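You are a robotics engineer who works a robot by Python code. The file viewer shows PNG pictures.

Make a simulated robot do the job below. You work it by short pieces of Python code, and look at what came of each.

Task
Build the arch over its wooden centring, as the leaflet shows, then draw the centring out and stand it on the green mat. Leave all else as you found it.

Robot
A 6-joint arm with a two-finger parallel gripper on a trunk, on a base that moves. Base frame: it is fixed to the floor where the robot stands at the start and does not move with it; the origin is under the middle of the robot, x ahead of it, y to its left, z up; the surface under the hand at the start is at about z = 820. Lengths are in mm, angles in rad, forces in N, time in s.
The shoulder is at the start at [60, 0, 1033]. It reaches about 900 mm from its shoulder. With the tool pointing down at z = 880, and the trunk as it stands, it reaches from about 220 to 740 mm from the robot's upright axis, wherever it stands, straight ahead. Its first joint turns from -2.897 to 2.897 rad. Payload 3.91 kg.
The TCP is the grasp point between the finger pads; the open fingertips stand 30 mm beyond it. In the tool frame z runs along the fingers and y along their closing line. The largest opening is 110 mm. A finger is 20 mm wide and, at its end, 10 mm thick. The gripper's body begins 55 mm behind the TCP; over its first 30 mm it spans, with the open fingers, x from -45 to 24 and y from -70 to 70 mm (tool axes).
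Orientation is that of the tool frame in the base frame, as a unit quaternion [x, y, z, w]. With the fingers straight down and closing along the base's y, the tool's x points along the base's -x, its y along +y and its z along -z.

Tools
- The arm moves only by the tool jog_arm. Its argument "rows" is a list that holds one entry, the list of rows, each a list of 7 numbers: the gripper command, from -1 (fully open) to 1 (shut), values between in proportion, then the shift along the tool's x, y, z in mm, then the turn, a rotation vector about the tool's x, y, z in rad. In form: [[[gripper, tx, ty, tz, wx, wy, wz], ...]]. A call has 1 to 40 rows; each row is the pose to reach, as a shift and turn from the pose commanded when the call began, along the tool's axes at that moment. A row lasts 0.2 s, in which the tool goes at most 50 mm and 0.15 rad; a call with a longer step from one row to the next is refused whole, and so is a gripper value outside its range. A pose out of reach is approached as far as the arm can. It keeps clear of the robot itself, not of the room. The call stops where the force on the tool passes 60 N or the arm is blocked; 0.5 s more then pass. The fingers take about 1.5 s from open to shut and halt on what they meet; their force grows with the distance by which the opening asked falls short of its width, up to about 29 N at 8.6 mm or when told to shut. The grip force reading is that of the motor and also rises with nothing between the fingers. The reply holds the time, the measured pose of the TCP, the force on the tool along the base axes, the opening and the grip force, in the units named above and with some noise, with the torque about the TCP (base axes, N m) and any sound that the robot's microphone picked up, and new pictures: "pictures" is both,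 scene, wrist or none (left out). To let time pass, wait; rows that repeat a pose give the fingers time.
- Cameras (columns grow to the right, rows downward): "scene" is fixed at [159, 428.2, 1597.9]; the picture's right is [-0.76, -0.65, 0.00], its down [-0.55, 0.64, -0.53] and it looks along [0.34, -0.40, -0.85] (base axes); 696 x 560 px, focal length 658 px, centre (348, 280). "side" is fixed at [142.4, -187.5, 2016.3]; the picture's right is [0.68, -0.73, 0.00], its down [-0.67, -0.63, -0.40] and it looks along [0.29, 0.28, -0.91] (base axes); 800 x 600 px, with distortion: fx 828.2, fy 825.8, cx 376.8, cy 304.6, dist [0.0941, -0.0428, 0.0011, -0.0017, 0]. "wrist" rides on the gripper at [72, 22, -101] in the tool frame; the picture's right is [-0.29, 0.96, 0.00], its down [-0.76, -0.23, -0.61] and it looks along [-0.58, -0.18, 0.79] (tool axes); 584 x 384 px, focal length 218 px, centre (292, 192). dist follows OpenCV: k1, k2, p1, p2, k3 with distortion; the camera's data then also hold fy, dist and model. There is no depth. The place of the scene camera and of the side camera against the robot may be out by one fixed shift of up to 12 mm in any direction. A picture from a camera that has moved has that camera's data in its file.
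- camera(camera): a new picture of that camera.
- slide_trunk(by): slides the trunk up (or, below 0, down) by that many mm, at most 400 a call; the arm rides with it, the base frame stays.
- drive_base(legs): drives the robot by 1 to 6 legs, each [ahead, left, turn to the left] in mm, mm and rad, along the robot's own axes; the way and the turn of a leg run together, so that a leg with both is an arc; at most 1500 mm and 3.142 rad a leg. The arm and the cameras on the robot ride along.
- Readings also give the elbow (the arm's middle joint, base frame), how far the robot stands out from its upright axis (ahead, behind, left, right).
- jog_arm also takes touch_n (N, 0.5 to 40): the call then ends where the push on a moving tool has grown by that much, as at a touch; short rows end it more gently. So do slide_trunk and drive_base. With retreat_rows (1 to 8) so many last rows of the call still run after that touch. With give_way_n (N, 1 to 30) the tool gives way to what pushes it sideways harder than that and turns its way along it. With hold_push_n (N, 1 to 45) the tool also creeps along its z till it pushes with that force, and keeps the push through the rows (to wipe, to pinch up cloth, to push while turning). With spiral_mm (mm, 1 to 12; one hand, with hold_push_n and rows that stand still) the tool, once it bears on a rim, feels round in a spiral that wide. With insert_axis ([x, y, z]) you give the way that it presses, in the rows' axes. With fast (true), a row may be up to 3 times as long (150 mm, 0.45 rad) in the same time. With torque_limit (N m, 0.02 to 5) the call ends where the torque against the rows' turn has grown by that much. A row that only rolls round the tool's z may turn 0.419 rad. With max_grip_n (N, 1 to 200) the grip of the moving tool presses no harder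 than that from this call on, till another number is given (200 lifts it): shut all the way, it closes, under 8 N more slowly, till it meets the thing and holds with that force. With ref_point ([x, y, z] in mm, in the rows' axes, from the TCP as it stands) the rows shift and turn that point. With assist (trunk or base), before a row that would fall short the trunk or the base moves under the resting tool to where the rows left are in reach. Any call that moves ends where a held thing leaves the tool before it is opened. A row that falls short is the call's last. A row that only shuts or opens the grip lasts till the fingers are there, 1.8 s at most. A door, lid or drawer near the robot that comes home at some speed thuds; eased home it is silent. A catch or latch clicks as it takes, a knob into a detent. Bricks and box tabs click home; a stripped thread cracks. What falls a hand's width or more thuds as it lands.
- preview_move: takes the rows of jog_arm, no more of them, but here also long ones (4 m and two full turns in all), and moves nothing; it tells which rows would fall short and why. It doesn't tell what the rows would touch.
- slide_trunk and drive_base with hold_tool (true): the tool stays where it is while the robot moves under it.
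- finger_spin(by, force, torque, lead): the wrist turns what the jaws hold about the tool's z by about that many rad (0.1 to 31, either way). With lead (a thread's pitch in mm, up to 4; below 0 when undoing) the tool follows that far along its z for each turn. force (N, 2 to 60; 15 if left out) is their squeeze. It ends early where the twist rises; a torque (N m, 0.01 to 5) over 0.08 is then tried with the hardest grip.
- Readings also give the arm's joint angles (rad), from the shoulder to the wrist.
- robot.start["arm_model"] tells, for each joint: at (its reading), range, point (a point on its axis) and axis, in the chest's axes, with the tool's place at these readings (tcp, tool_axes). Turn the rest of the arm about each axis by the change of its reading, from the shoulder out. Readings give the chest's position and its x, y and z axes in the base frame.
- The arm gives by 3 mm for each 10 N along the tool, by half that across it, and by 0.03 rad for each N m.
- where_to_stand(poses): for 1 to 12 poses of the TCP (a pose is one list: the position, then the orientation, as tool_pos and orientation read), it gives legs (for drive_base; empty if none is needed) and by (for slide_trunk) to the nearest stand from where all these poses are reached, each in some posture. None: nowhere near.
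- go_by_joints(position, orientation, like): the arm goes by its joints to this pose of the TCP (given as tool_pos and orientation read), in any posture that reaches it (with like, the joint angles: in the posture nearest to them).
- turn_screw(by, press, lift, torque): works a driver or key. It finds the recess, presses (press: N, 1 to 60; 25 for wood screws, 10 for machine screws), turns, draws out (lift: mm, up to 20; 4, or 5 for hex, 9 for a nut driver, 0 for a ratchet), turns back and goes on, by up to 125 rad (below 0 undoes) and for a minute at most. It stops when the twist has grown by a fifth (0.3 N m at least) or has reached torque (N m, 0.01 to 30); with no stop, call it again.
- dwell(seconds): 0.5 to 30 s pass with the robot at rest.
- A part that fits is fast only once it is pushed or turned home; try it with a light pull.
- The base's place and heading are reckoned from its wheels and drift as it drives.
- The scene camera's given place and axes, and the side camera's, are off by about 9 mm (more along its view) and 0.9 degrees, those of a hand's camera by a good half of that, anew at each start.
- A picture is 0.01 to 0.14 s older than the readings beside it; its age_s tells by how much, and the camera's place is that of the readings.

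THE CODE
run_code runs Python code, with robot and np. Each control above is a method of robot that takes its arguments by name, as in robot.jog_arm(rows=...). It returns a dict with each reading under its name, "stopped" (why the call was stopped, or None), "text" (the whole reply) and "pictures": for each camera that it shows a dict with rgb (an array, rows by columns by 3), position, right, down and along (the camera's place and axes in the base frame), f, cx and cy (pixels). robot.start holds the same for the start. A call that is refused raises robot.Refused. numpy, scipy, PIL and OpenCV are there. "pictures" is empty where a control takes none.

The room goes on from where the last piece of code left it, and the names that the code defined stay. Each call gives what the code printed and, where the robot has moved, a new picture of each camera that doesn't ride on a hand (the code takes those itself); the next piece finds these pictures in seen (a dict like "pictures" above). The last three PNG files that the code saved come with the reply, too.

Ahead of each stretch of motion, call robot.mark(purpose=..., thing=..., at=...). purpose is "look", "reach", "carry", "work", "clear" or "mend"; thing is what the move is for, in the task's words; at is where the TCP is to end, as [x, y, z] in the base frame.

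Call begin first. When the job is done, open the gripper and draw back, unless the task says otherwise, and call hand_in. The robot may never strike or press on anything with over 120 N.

Request:
begin()

```text
The code runs in /workdir/runs/start0.
clock: 0.0
tool_pos: [422.1, -187.3, 1084.1]
orientation: [0.0, 1.0, 0.001, -0.001]
wrist_force: [-0.7, -0.2, 0.4]
moment: [-0.01, -0.01, 0.0]
finger_gap: 109.7
finger_force: 0.1
joint angles: [0.48, 0.314, 0.0, 1.464, 0.0, 1.363, -0.48]
elbow: [131.2, -39.9, 1389.7]
trunk travel left (down, up): [-473.0, 117.0]
robot x, y, heading: [0.9, -1.4, -0.004]
stands out: [473.0, 296.0, 296.0, 296.0]
chest position: [0.9, 0.5, 1032.6]
chest axes: [[1.0, 0.0, -0.0004], [0.0, 1.0, -0.0001], [0.0004, 0.0001, 1.0]]
at 0 s; pictures: scene, side
```

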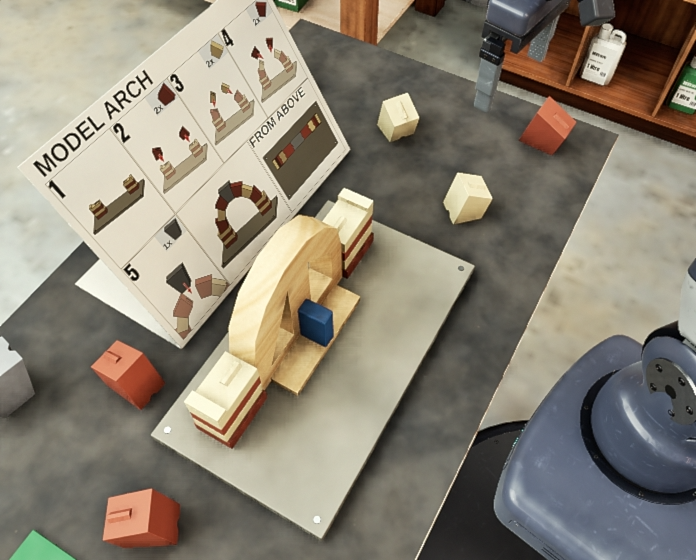

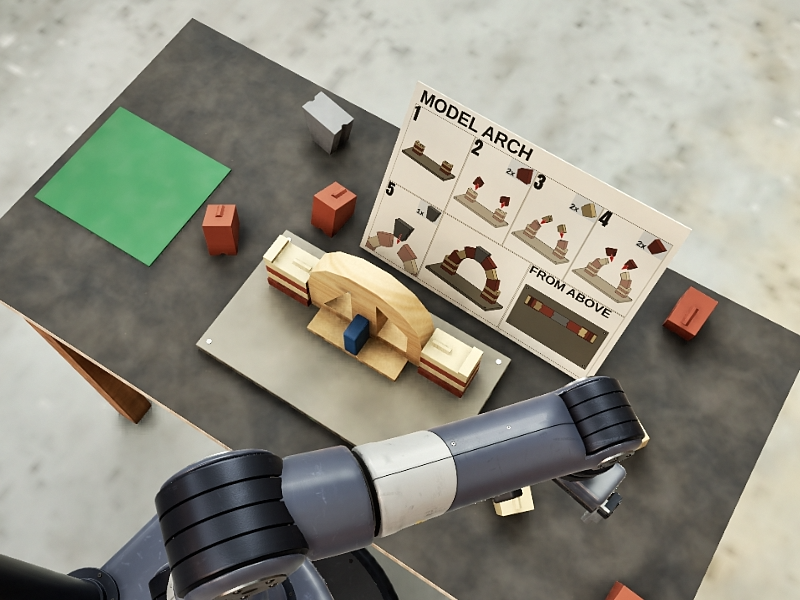

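```python
from PIL import Image
import cv2
print(robot.start.keys())
print(robot.start['text'])
for k,v in robot.start['pictures'].items():
    print(k,{a:(b if a!='rgb' else b.shape) for a,b in v.items()})
print(robot.start['arm_model'])
def crop(p,box,s,name):
    im=Image.fromarray(p['rgb'] if isinstance(p,dict) else p).crop(box)
    im=im.resize((int(im.width*s),int(im.height*s)),Image.BICUBIC); im.save(name)
S0=robot.start['pictures']['scene'];D0=robot.start['pictures']['side']
crop(S0,(0,0,370,360),3.4,'a.png')
crop(D0,(350,70,700,390),3.6,'b.png')
w=robot.camera(camera='wrist'); print(w['text'])
W0=w['pictures']['wrist']
print({a:(b if a!='rgb' else b.shape) for a,b in W0.items()})
crop(W0,(0,0,584,384),2,'c.png')
```

```text
dict_keys(['stopped', 'text', 'clock', 'tool_pos', 'orientation', 'wrist_force', 'moment', 'finger_gap', 'finger_force', 'joint angles', 'elbow', 'trunk travel left (down, up)', 'robot x, y, heading', 'stands out', 'chest position', 'chest axes', 'pictures', 'arm_model'])
clock: 0.0
tool_pos: [422.1, -187.3, 1084.1]
orientation: [0.0, 1.0, 0.001, -0.001]
wrist_force: [-0.7, -0.2, 0.4]
moment: [-0.01, -0.01, 0.0]
finger_gap: 109.7
finger_force: 0.1
joint angles: [0.48, 0.314, 0.0, 1.464, 0.0, 1.363, -0.48]
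elbow: [131.2, -39.9, 1389.7]
trunk travel left (down, up): [-473.0, 117.0]
robot x, y, heading: [0.9, -1.4, -0.004]
stands out: [473.0, 296.0, 296.0, 296.0]
chest position: [0.9, 0.5, 1032.6]
chest axes: [[1.0, 0.0, -0.0004], [0.0, 1.0, -0.0001], [0.0004, 0.0001, 1.0]]
scene {'position': array([ 159. ,  428.2, 1597.9]), 'right': array([-0.7607, -0.6491,  0.    ]), 'down': array([-0.5499,  0.6443, -0.5315]), 'along': array([ 0.345 , -0.4043, -0.8471]), 'f': 657.7, 'cx': 348.0, 'cy': 280.0, 'age_s': 0.085, 'rgb': (560, 696, 3)}
wrist {'position': array([ 349.5, -165.4, 1186. ]), 'right': array([2.909e-01, 9.568e-01, 2.000e-04]), 'down': array([ 0.7599, -0.2312,  0.6075]), 'along': array([ 0.5813, -0.1765, -0.7943]), 'f': 218.2, 'cx': 292.0, 'cy': 192.0, 'age_s': 0.029, 'rgb': (384, 584, 3)}
side {'position': array([ 142.4, -187.5, 2016.3]), 'right': array([ 0.6842, -0.7293,  0.    ]), 'down': array([-0.667 , -0.6258, -0.4044]), 'along': array([ 0.2949,  0.2767, -0.9146]), 'f': 828.2, 'cx': 376.8, 'cy': 304.6, 'fy': 825.8, 'dist': array([ 0.0941, -0.0428,  0.0011, -0.0017,  0.    ]), 'model': 'radial', 'age_s': 0.079, 'rgb': (600, 800, 3)}
{'at': [0.48049, 0.31433, 0.0, 1.46503, 0.0, 1.3624, -0.48049], 'range': [[-2.86234, 2.86234], [-1.46608, 2.05949], [0.0, 0.0], [0.03491, 2.6529], [-2.86234, 2.86234], [-2.00713, 2.00713], [-3.00197, 3.00197]], 'point': [[59.6, -0.1, -165.4], [59.6, -0.1, 0.2], [89.4, -15.7, 104.1], [133.9, -38.9, 355.7], [221.7, -84.7, 304.1], [419.9, -188.0, 256.9], [419.9, -188.0, 186.9]], 'axis': [[0.0004, 0.0001, -1.0], [0.4622, 0.8868, 0.0003], [0.0, 0.0, 0.0], [0.4622, 0.8868, 0.0003], [0.8677, -0.4522, -0.2066], [0.4622, 0.8868, 0.0002], [0.0003, 0.0001, -1.0]], 'slides': [False, False, False, False, False, False, False], 'tcp': [420.0, -188.0, 51.9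], 'tool_axes': [[-1.0, 0.0, -0.0003], [0.0, 1.0, 0.0001], [0.0003, 0.0001, -1.0]]}
taken
{'position': array([ 349.5, -165.4, 1186. ]), 'right': array([2.909e-01, 9.568e-01, 2.000e-04]), 'down': array([ 0.7599, -0.2312,  0.6075]), 'along': array([ 0.5813, -0.1765, -0.7943]), 'f': 218.2, 'cx': 292.0, 'cy': 192.0, 'age_s': 0.029, 'rgb': (384, 584, 3)}
at 0 s; pictures: a.png, b.png, c.png
```

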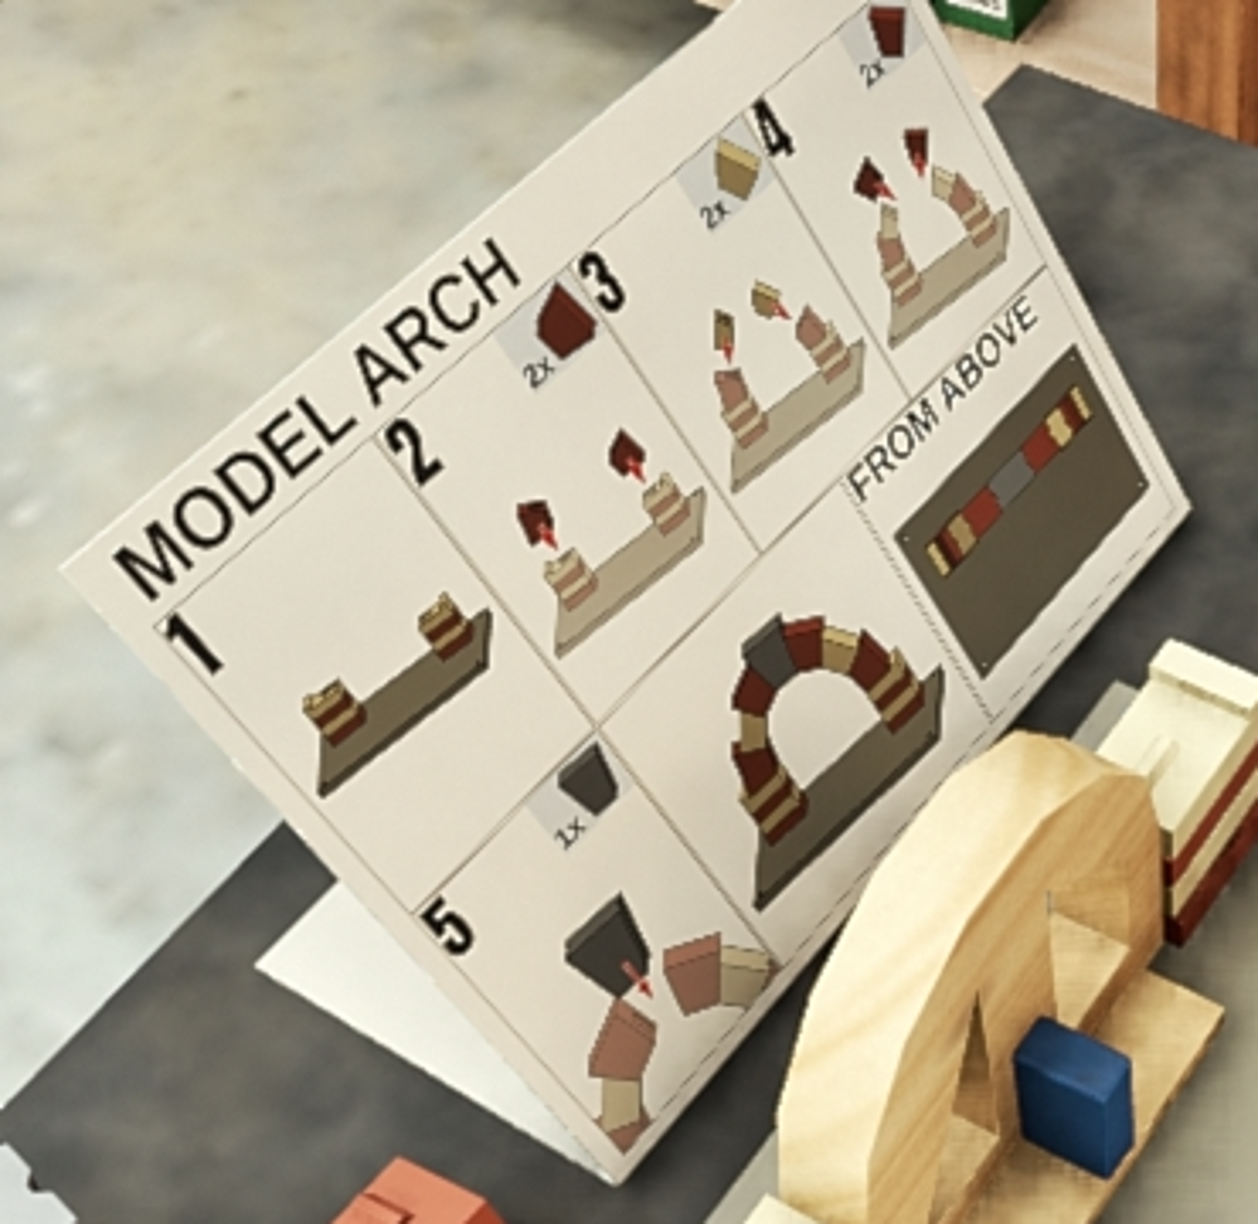

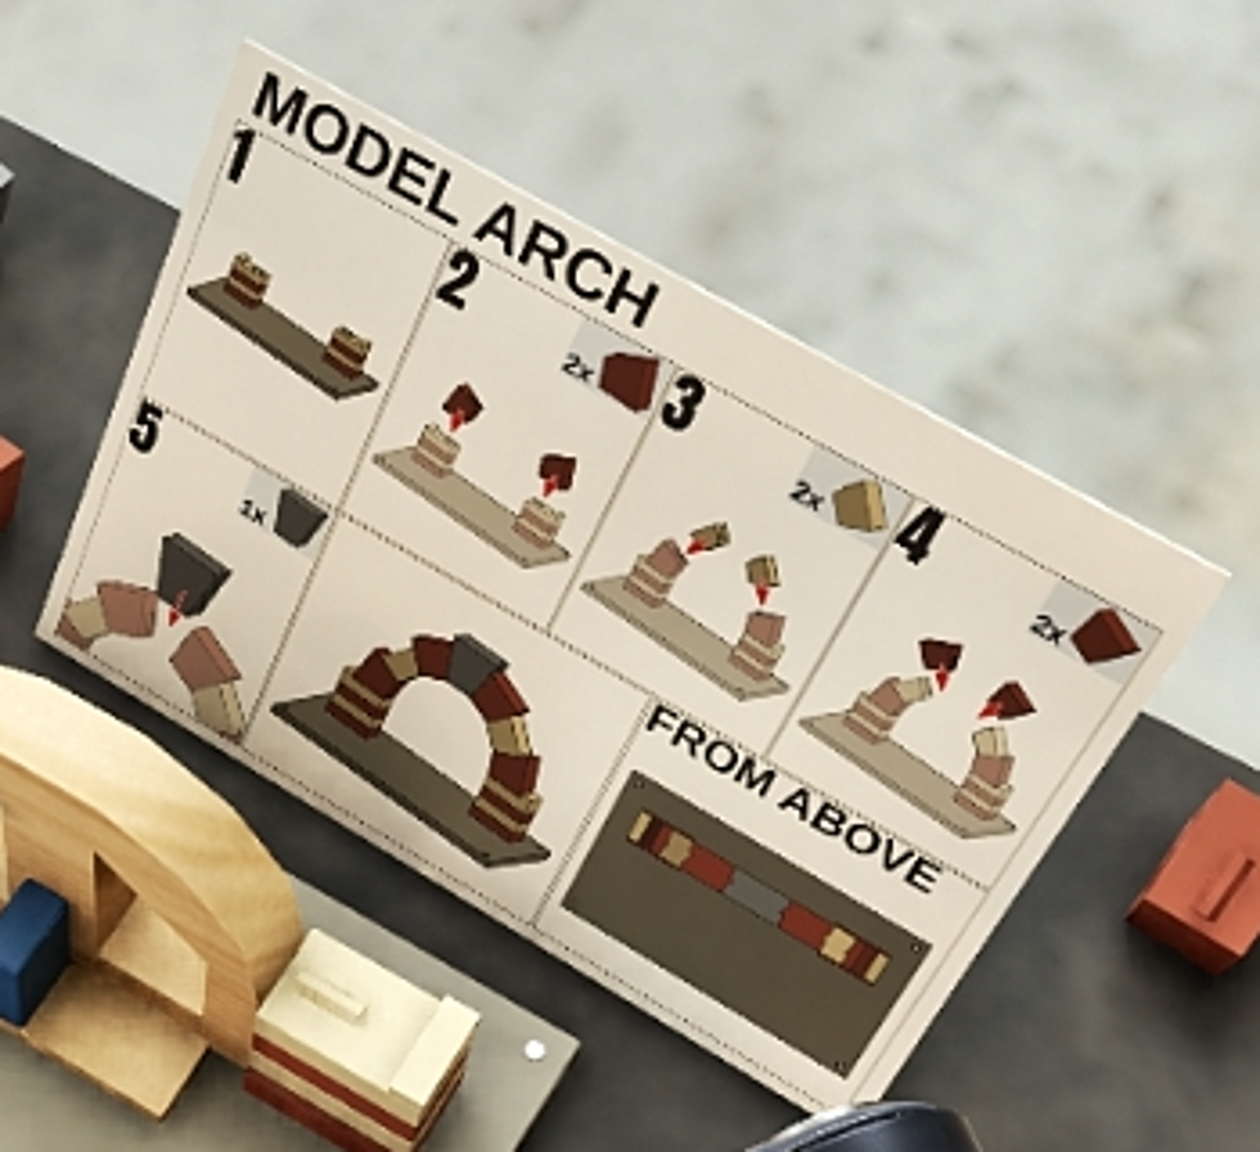

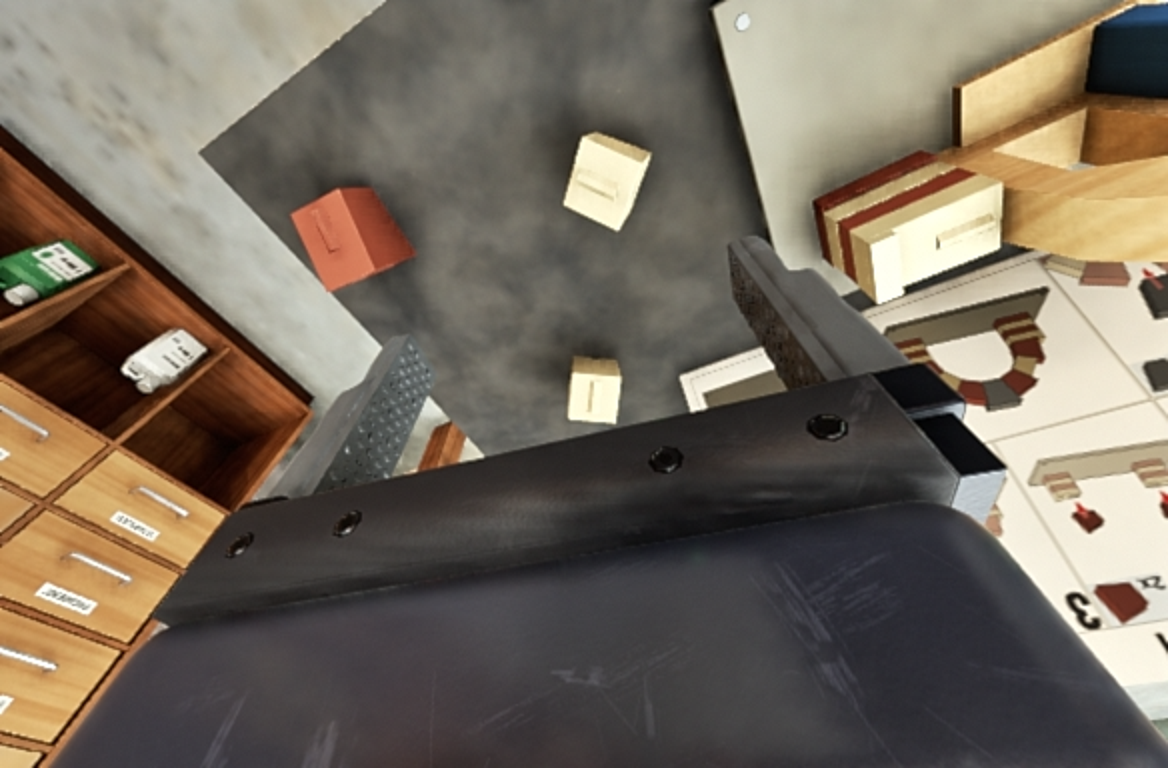

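```python
def avg(cam,n=6):
    ps=[robot.camera(camera=cam)['pictures'][cam] for i in range(n)]
    p=dict(ps[-1]); p['rgb']=np.mean([q['rgb'].astype(float) for q in ps],0).round().astype(np.uint8)
    for k in ['position','right','down','along']:
        p[k]=np.mean([q[k] for q in ps],0)
    return p
S0=avg('scene');D0=avg('side');W0=avg('wrist')
def tile(items,name,size=400,cols=3):
    ims=[]
    for p,(cx,cy),h in items:
        im=Image.fromarray(p['rgb'] if isinstance(p,dict) else p).crop((cx-h,cy-h,cx+h,cy+h)).resize((size,size),Image.BICUBIC); ims.append(im)
    rows=(len(ims)+cols-1)//cols
    o=Image.new('RGB',(cols*size,rows*size))
    for i,im in enumerate(ims): o.paste(im,((i%cols)*size,(i//cols)*size))
    o.save(name)
tile([(S0,(128,374),50),(S0,(142,516),50),(S0,(20,378),50),(S0,(398,117),50),(S0,(467,198),50),(S0,(548,125),50)],'a.png')
tile([(D0,(333,208),40),(D0,(221,229),40),(D0,(328,122),40),(D0,(691,313),40),(D0,(513,500),40),(D0,(622,580),40)],'b.png')
crop(S0,(140,170,420,470),4,'c.png')
```

```text
at 0 s; pictures: a.png, b.png, c.png
```

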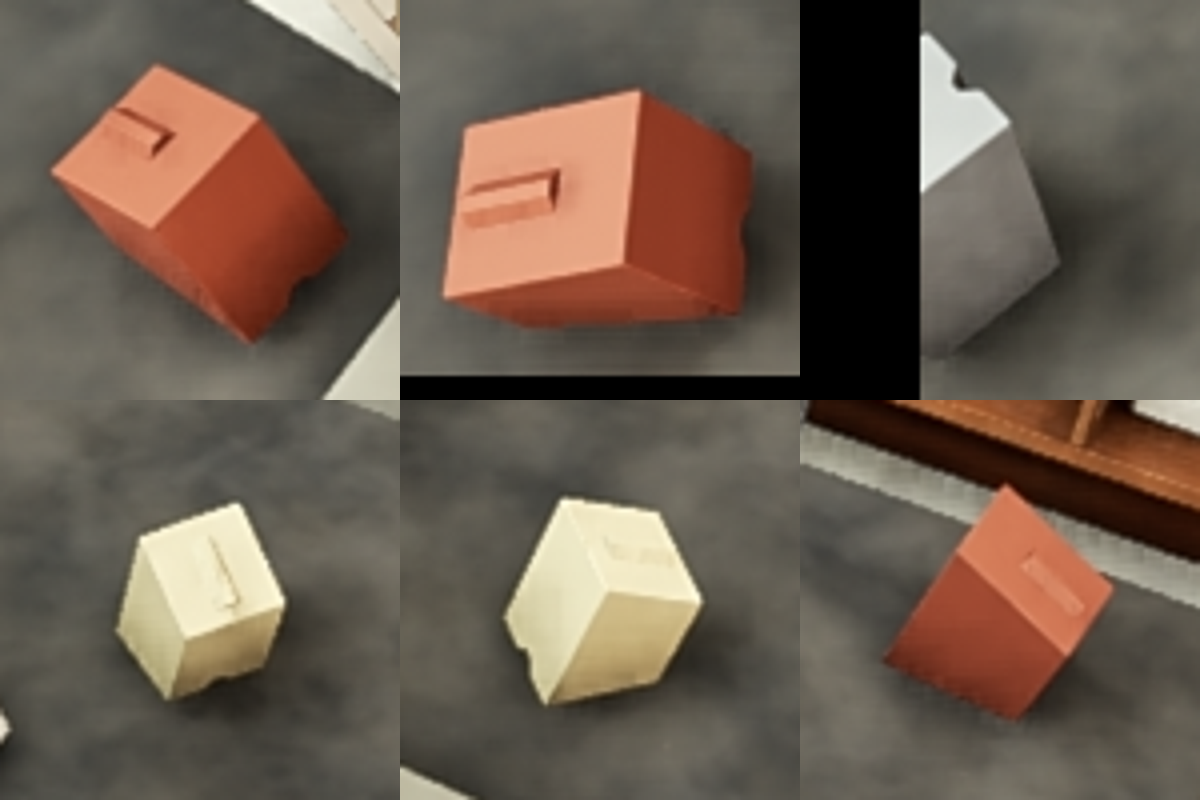

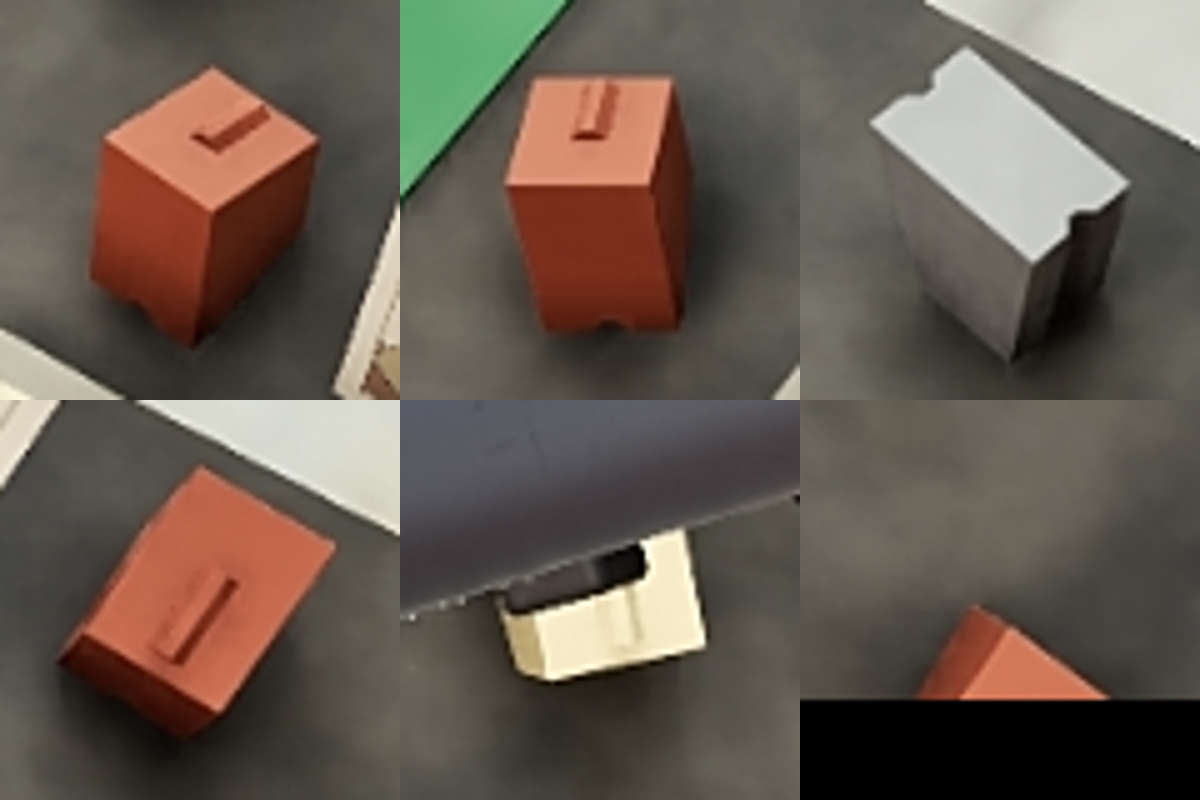

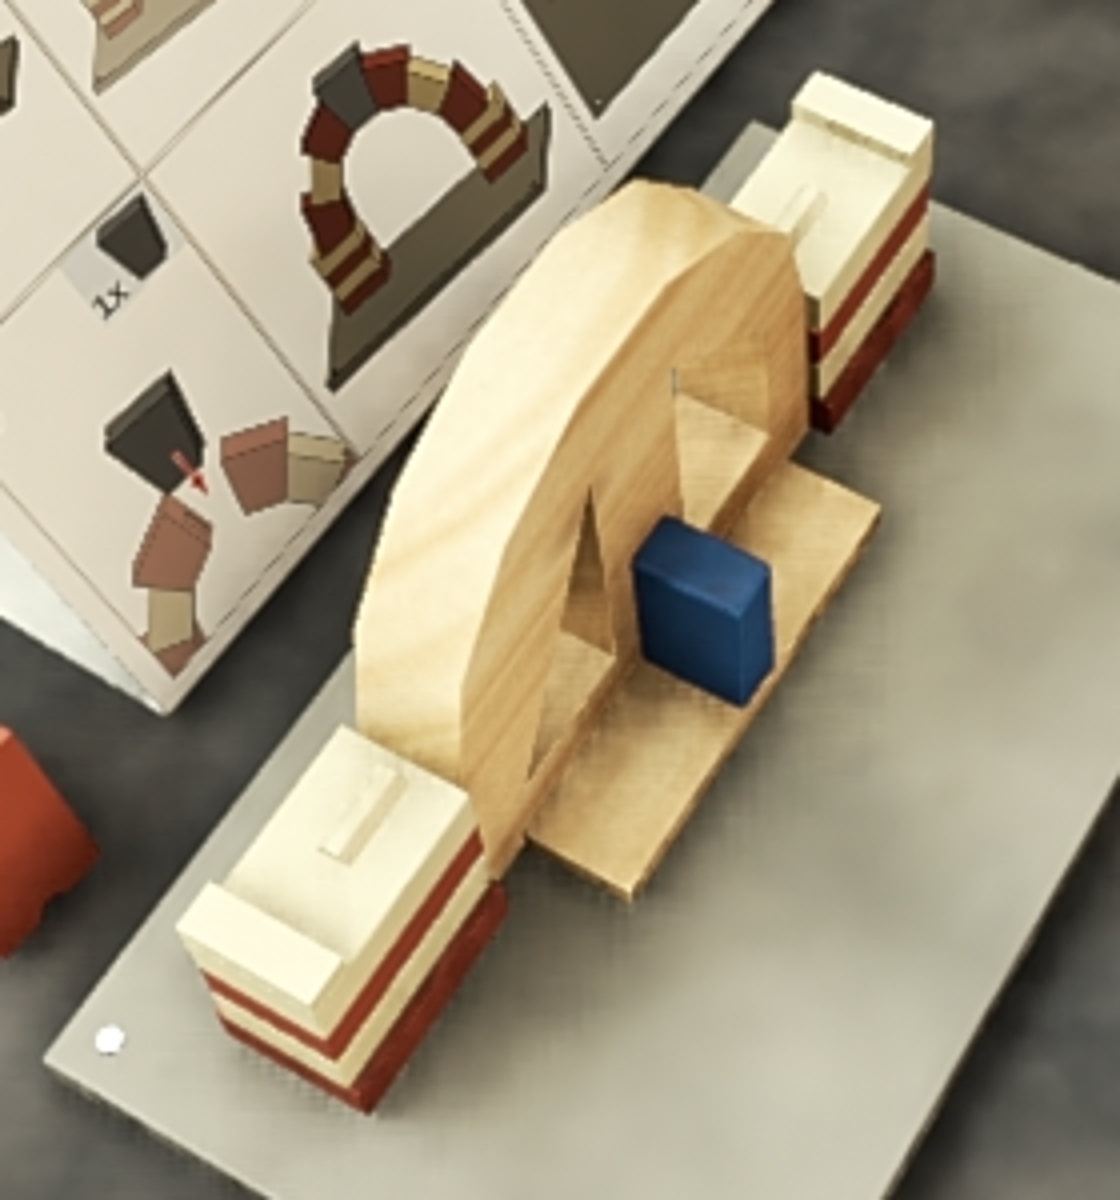

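```python
from PIL import ImageDraw
def gridcrop(p,box,s,name,step=10,pts=None,lines=None):
    rgb=p['rgb'] if isinstance(p,dict) else p
    im=Image.fromarray(rgb).crop(box); im=im.resize((int(im.width*s),int(im.height*s)),Image.BICUBIC)
    d=ImageDraw.Draw(im)
    if step:
        for x in range((box[0]//step+1)*step,box[2],step):
            d.line([((x-box[0])*s,0),((x-box[0])*s,6)],fill=(0,255,255)); d.text(((x-box[0])*s-8,8),str(x),fill=(0,255,255))
        for y in range((box[1]//step+1)*step,box[3],step):
            d.line([(0,(y-box[1])*s),(6,(y-box[1])*s)],fill=(0,255,255)); d.text((8,(y-box[1])*s-5),str(y),fill=(0,255,255))
    f=lambda q:((q[0]-box[0])*s,(q[1]-box[1])*s)
    if pts is not None:
        for q in pts:
            x,y=f(q); d.ellipse([x-2,y-2,x+2,y+2],outline=(0,255,0))
    if lines is not None:
        for a,b in lines: d.line([f(a),f(b)],fill=(0,120,255))
    if name: im.save(name)
    return im
gridcrop(D0,(250,220,400,370),8,'a.png')
gridcrop(D0,(370,270,520,420),8,'b.png')
gridcrop(W0,(340,0,584,180),5,'c.png')
```

```text
at 0 s; pictures: a.png, b.png, c.png
```

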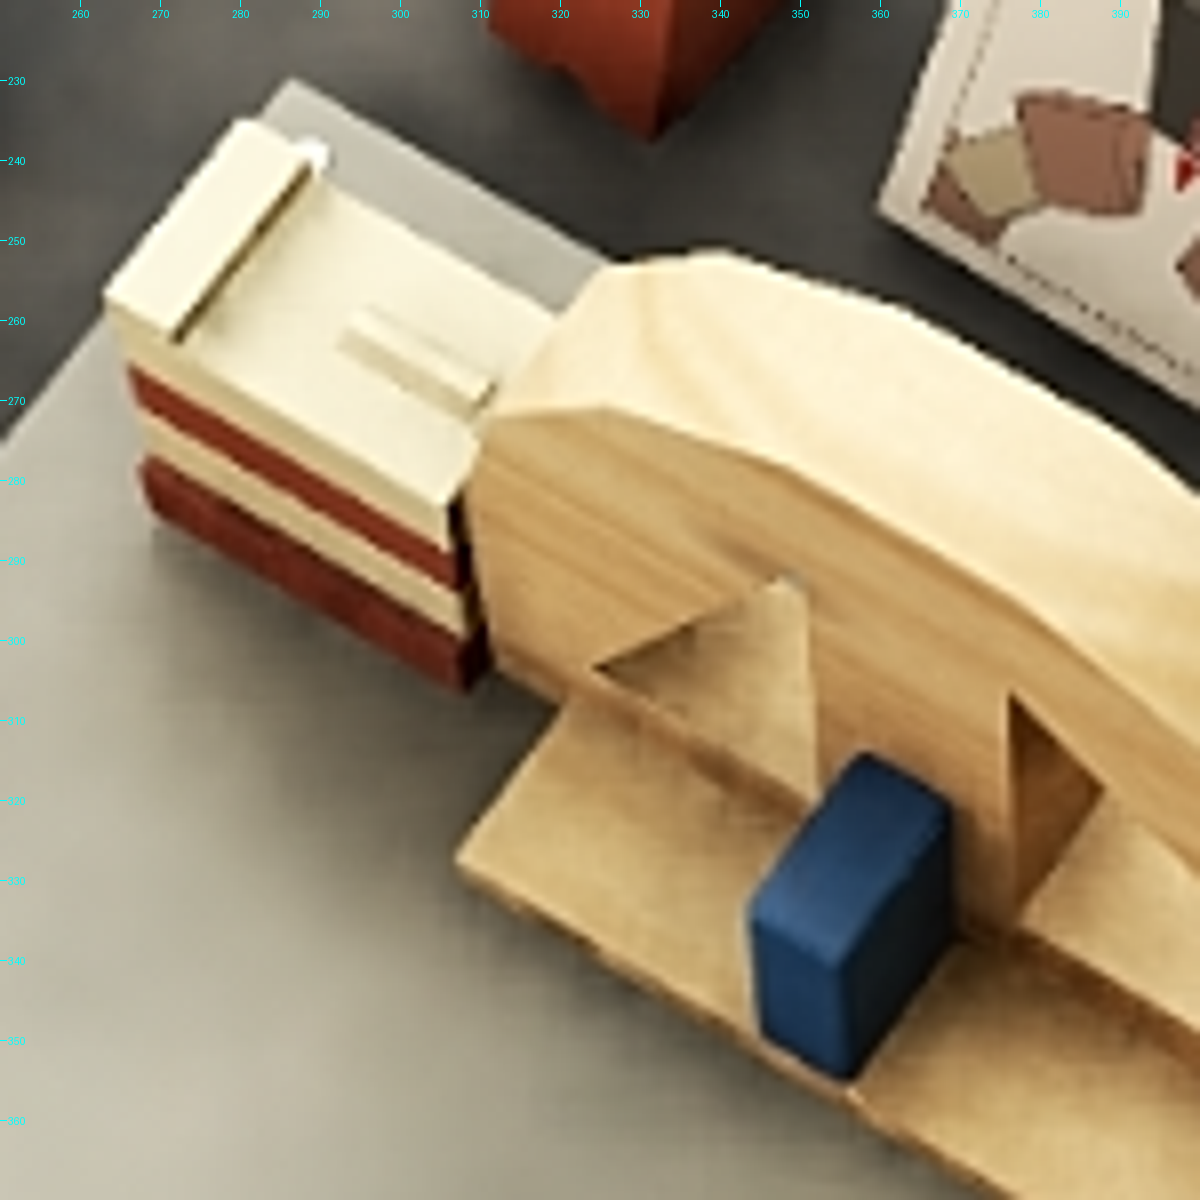

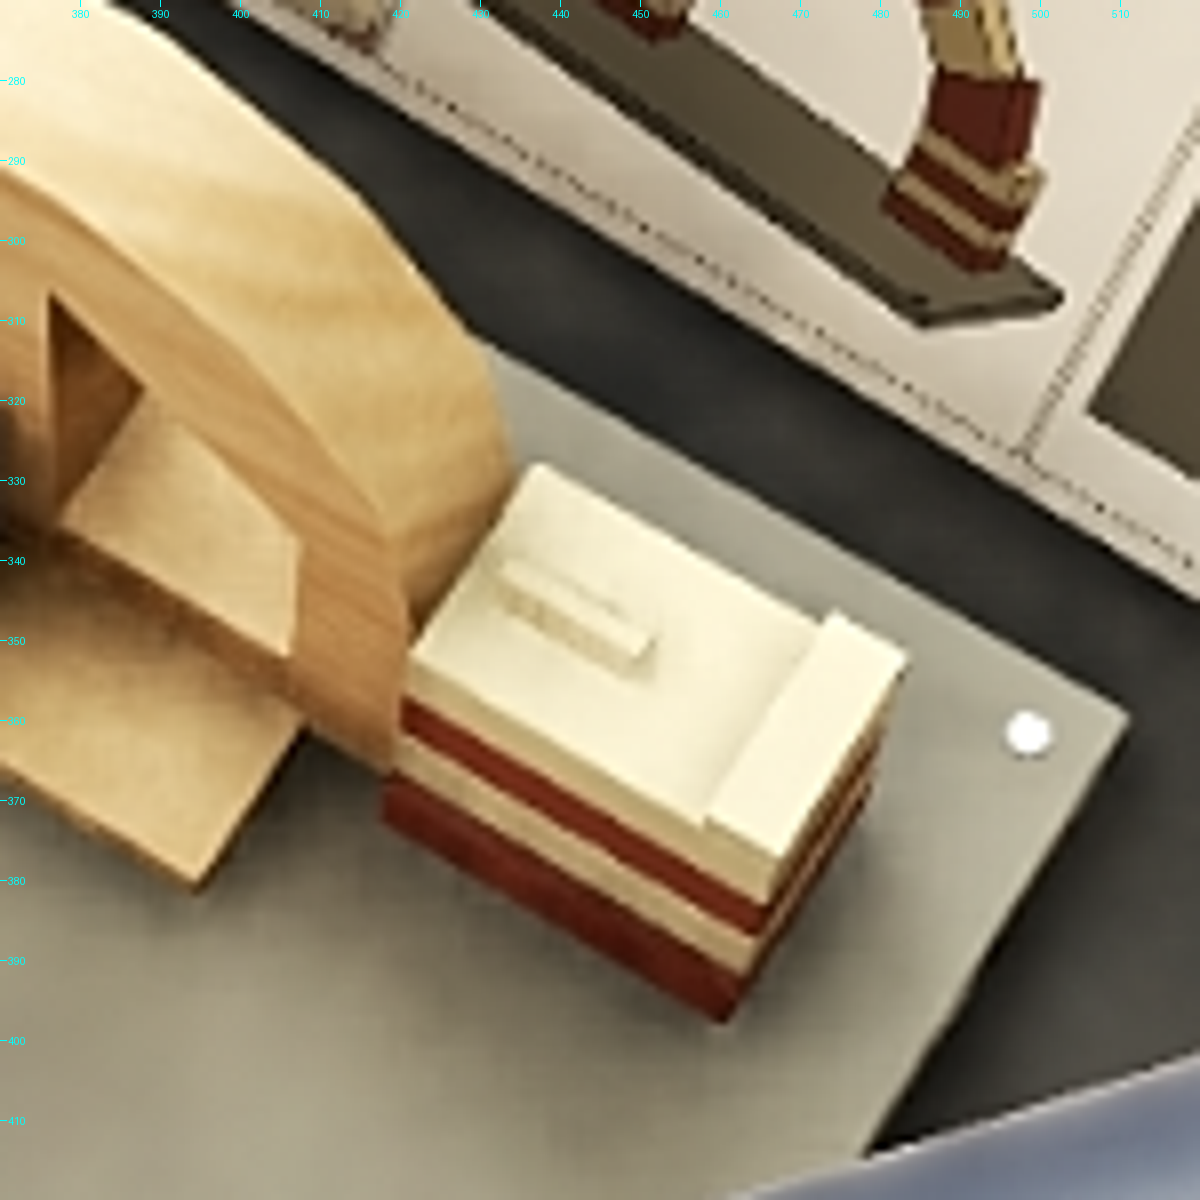

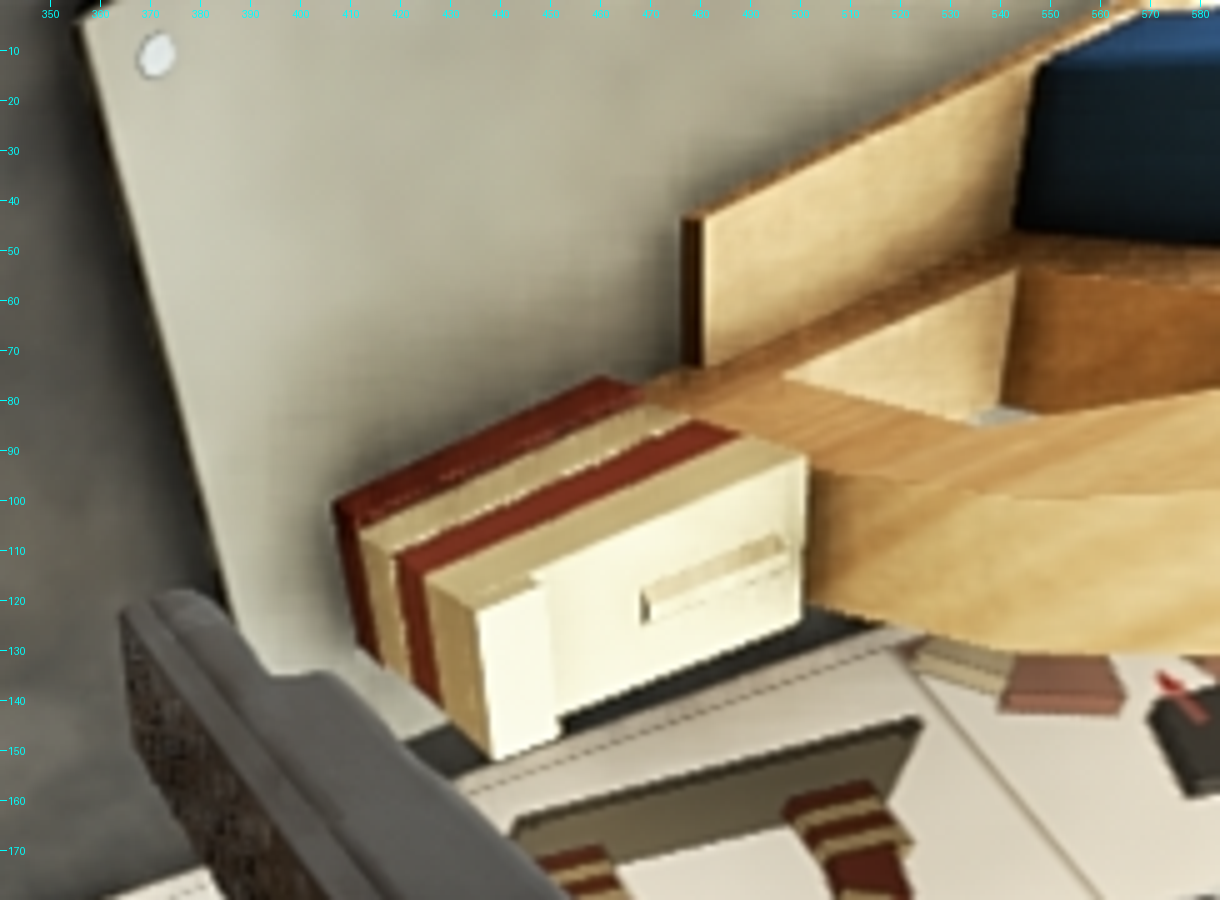

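```python
gridcrop(S0,(140,320,290,470),8,'a.png')
gridcrop(S0,(260,170,410,320),8,'b.png')
gridcrop(W0,(90,50,340,230),5,'c.png')
```

```text
at 0 s; pictures: a.png, b.png, c.png
```

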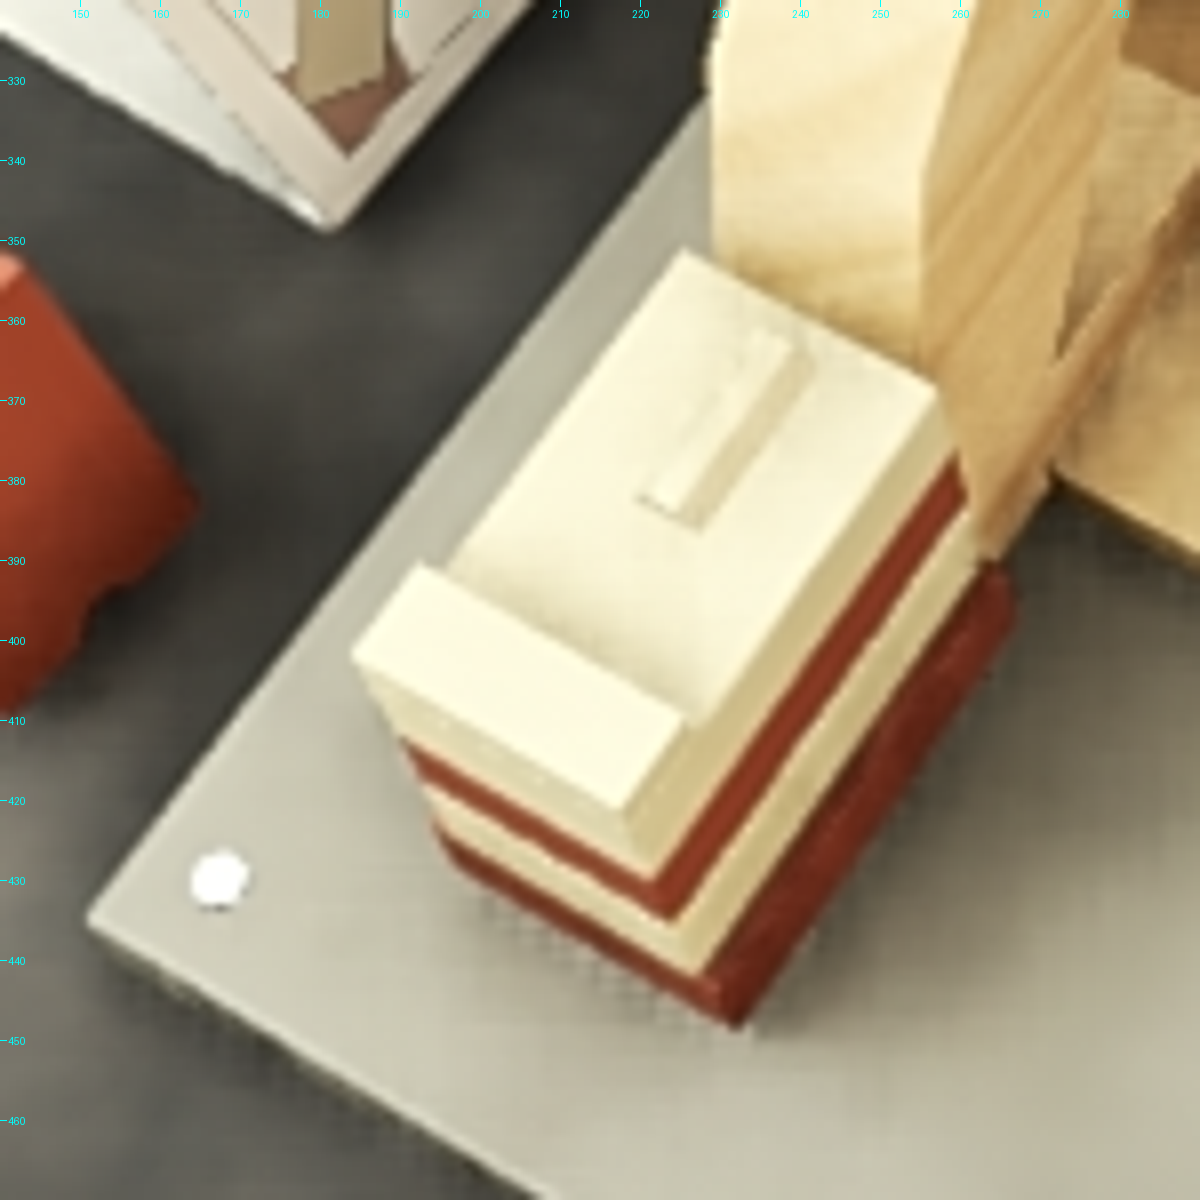

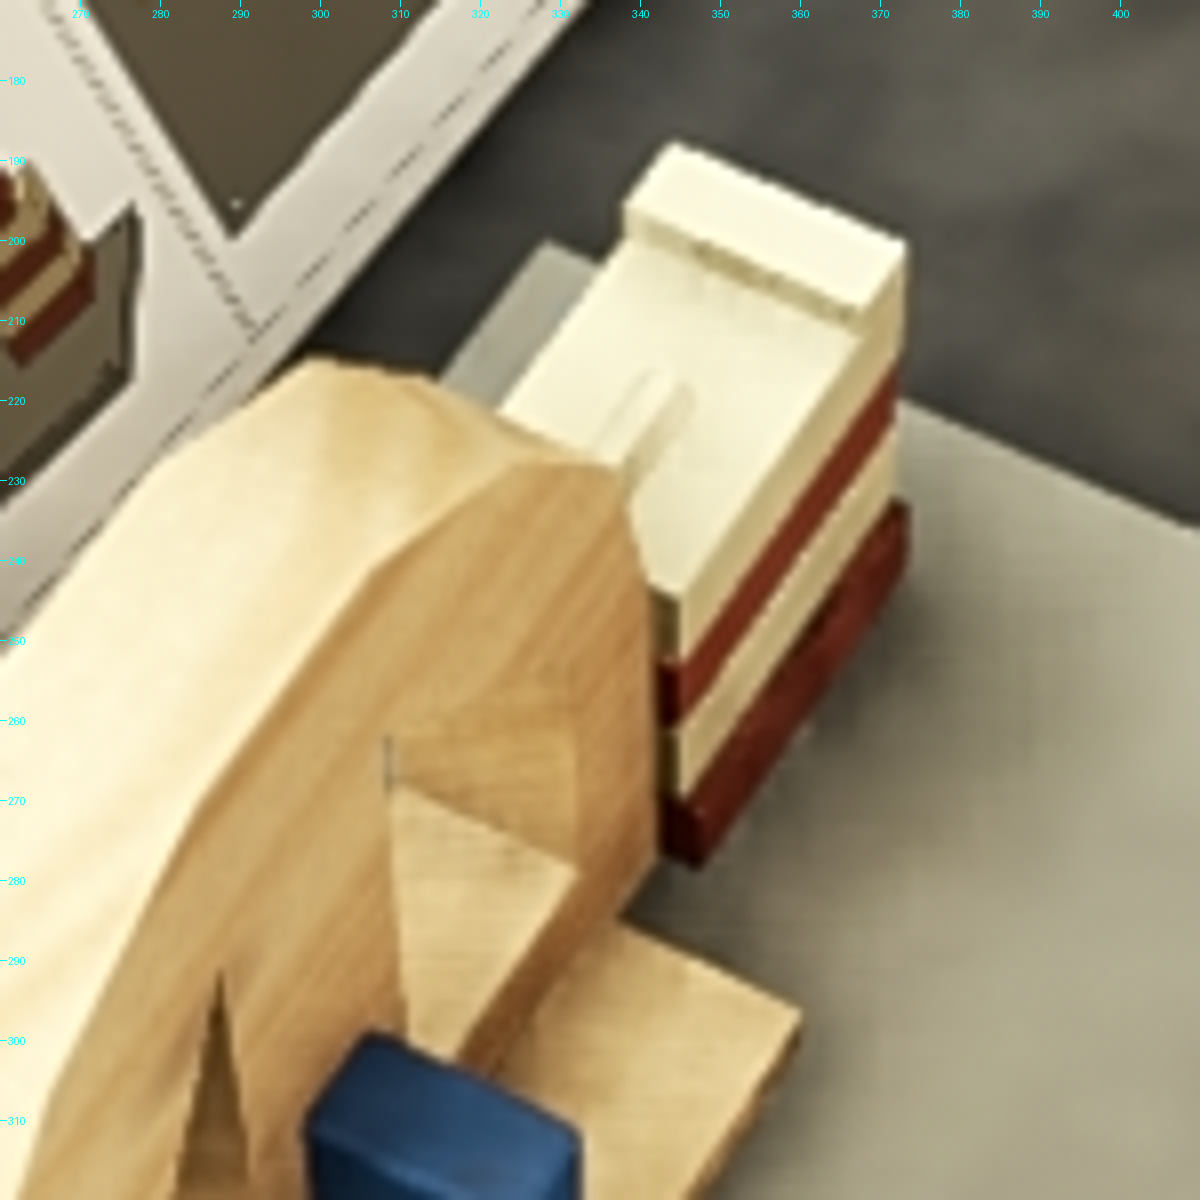

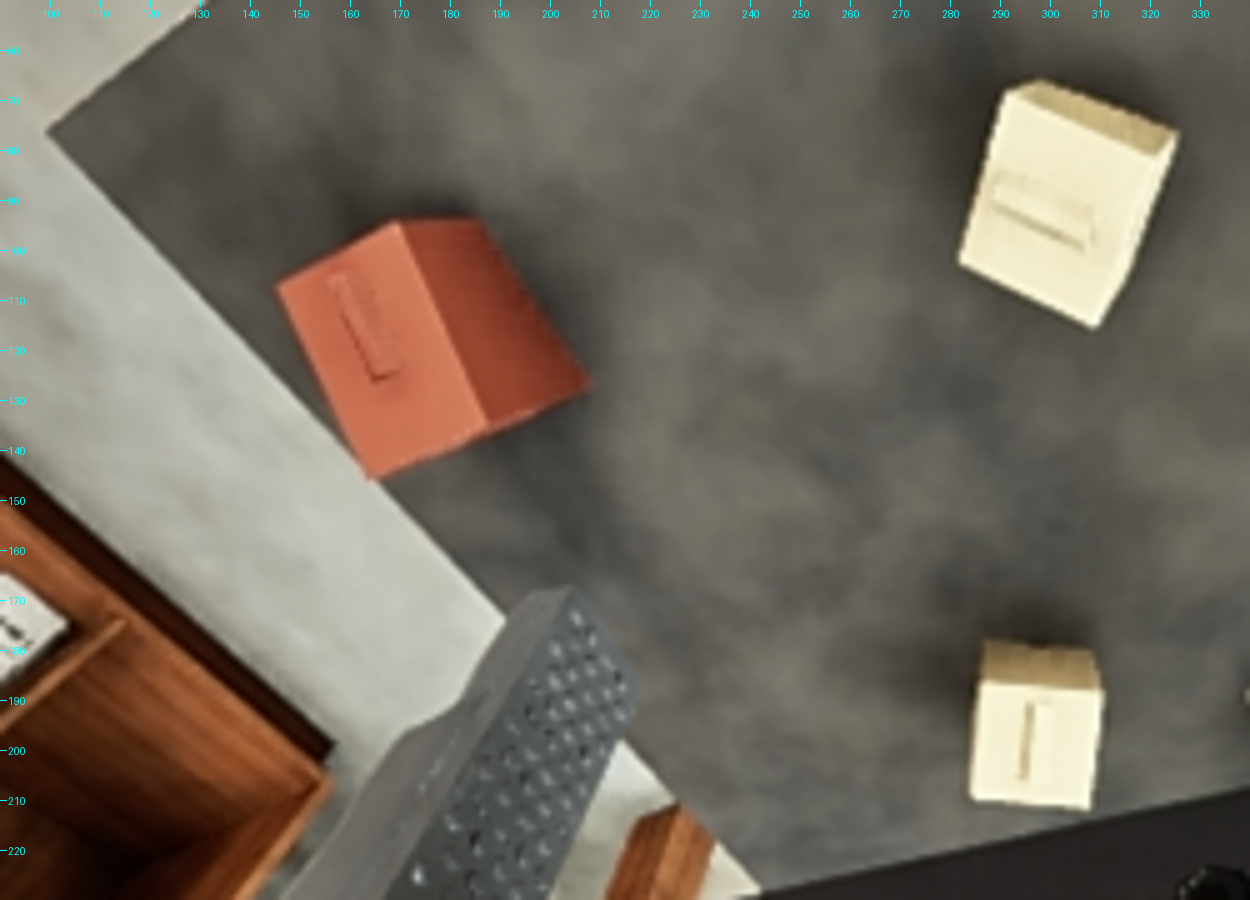

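```python
from scipy.spatial.transform import Rotation as Rot, Slerp
from scipy.optimize import least_squares
def camR(p):
    M=np.array([p['right'],p['down'],p['along']]).T
    u,s,vt=np.linalg.svd(M); return u@vt
def mk(p,dp=np.zeros(3),dr=np.zeros(3)):
    # corrections in the camera's own axes
    R=camR(p)
    return dict(R=R@Rot.from_rotvec(dr).as_matrix(),c=np.array(p['position'])+R@dp,f=p['f'],fy=p.get('fy',p['f']),cx=p['cx'],cy=p['cy'],dist=p.get('dist',None),rgb=p['rgb'])
def proj(c,X):
    X=np.atleast_2d(X); q=(X-c['c'])@c['R']; x=q[:,0]/q[:,2]; y=q[:,1]/q[:,2]
    if c['dist'] is not None:
        k1,k2,p1,p2,k3=c['dist']; r2=x*x+y*y; k=1+k1*r2+k2*r2**2+k3*r2**3
        x,y=x*k+2*p1*x*y+p2*(r2+2*x*x), y*k+p1*(r2+2*y*y)+2*p2*x*y
    return np.stack([c['f']*x+c['cx'],c['fy']*y+c['cy']],1)
def ray(c,uv):
    x=(uv[0]-c['cx'])/c['f']; y=(uv[1]-c['cy'])/c['fy']
    if c['dist'] is not None:
        x,y=cv2.undistortPoints(np.array([[[x,y]]],float),np.eye(3),np.array(c['dist']))[0,0]
    d=c['R']@np.array([x,y,1]); return d/np.linalg.norm(d)
def onz(c,uv,z):
    d=ray(c,uv); return c['c']+d*(z-c['c'][2])/d[2]
def tri(obs):
    A=np.zeros((3,3));b=np.zeros(3)
    for c,uv in obs:
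        d=ray(c,uv);M=np.eye(3)-np.outer(d,d);A+=M;b+=M@c['c']
    X=np.linalg.solve(A,b); return X,[np.round(proj(c,X)[0]-uv,1) for c,uv in obs]
np.set_printoptions(precision=2,suppress=True,linewidth=160)
PT={
'L_in_far':{'S':(225.6,350.9)},
'L_in_near':{'S':(257.3,368.3),'D':(305.8,283.3)},
'L_li_far':{'S':(192.6,390.4),'D':(288.3,239.6)},
'L_lo_far':{'S':(183.9,401.9),'D':(280.1,234.6)},
'L_lo_near':{'S':(217.4,421.5),'D':(263.0,256.9)},
'L_li_near':{'S':(225.8,409.5),'D':(271.4,261.9)},
'R_in_far':{'D':(437.1,327.6),'W':(500.4,124)},
'R_in_near':{'S':(345.0,244.8),'D':(421.3,351.6),'W':(501.6,91.2)},
'R_li_far':{'S':(337.8,195.8),'D':(474.5,346.3),'W':(452,147.4)},
'R_lo_far':{'S':(344.1,187.6),'D':(483.5,352.0),'W':(438.8,152.2)},
'R_lo_near':{'S':(373.4,200.1),'D':(467.5,377.3),'W':(435.4,122.2)},
'R_li_near':{'S':(367.4,208.5),'D':(458.4,371.9),'W':(449,116.4)},
'scr_nr':{'S':(461,268.5),'W':(371.3,11)},
'scr_nl':{'S':(317.3,519.7),'D':(209,341.5)},
'pl_fl':{'S':(150.6,434.6),'D':(286.4,229.6)},
'pl_fr':{'S':(328.5,200),'D':(511.3,359.5)},
'foot_r':{'S':(360.2,296.8),'D':(394.6,380.2),'W':(480.6,43.4)},
'foot_l':{'S':(297.6,393),'D':(306.8,327)},
'tab_nr':{'S':(618,134),'W':(99.2,76.2)},
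'leaf_bl':{'S':(181,349),'D':(359.6,246)},
'leaf_tl':{'S':(17.5,167),'D':(418.5,80.8)},
}
C={'S':mk(S0),'D':mk(D0),'W':mk(W0)}
for k,o in PT.items():
    if len(o)>1: print(k,*tri([(C[a],uv) for a,uv in o.items()]))
```

```text
L_in_near [453.16 253.06 891.37] [array([-3.2, -2.2]), array([-1.5,  2.6])]
L_li_far [486.05 322.15 898.4 ] [array([-2.8, -1.7]), array([-1.1,  2.2])]
L_lo_far [483.74 337.82 897.49] [array([-2.9, -1.8]), array([-1.1,  2.2])]
L_lo_near [438.82 329.15 897.33] [array([-3.2, -2.2]), array([-1.4,  2.5])]
L_li_near [441.43 313.47 898.2 ] [array([-3.2, -2.1]), array([-1.4,  2.4])]
R_in_far [527.92  60.22 910.68] [array([-2.6,  1.2]), array([-1.7,  3.3])]
R_in_near [485.4   55.63 901.87] [array([-2. , -3.1]), array([-4.5,  1.5]), array([-3.5,  1.9])]
R_li_far [542.61   4.18 908.13] [array([-2.1, -2.9]), array([-3.9,  1.1]), array([-2.8,  0.5])]
R_lo_far [545.17 -11.72 908.1 ] [array([-2.1, -2.5]), array([-3.2,  1.3]), array([-2.1,  0.3])]
R_lo_near [499.81 -20.   908.48] [array([-1.8, -1.9]), array([-3.6,  1.7]), array([-2.1,  1.8])]
R_li_near [497.16  -4.56 907.96] [array([-1.6, -2.1]), array([-4.1,  1.4]), array([-2.7,  2. ])]
scr_nr [366.43 -62.38 818.41] [array([0.6, 0.3]), array([0.2, 0.8])]
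scr_nl [301.05 323.27 811.33] [array([-4. , -3.3]), array([-2.5,  2.9])]
pl_fl [526.61 381.56 802.61] [array([-2.8, -1.7]), array([-1.1,  2.2])]
pl_fr [601.34 -38.64 809.77] [array([-2.3, -1.6]), array([-1.3,  2.5])]
foot_r [445.45  69.7  830.3 ] [array([-1.3, -2.5]), array([-4.6,  1.8]), array([-2.8,  3.4])]
foot_l [420.29 226.48 820.21] [array([-3.3, -2.4]), array([-1.8,  2.8])]
tab_nr [ 325.95 -472.92  796.73] [array([ 3.7, -1.4]), array([4.9, 1.5])]
leaf_bl [591.75 275.48 792.38] [array([-2.4, -1.4]), array([-0.9,  2. ])]
leaf_tl [ 742.92  294.96 1062.93] [array([-1.6, -0.8]), array([-0.2,  1.2])]
at 0 s; pictures: none, as the robot has not moved
```

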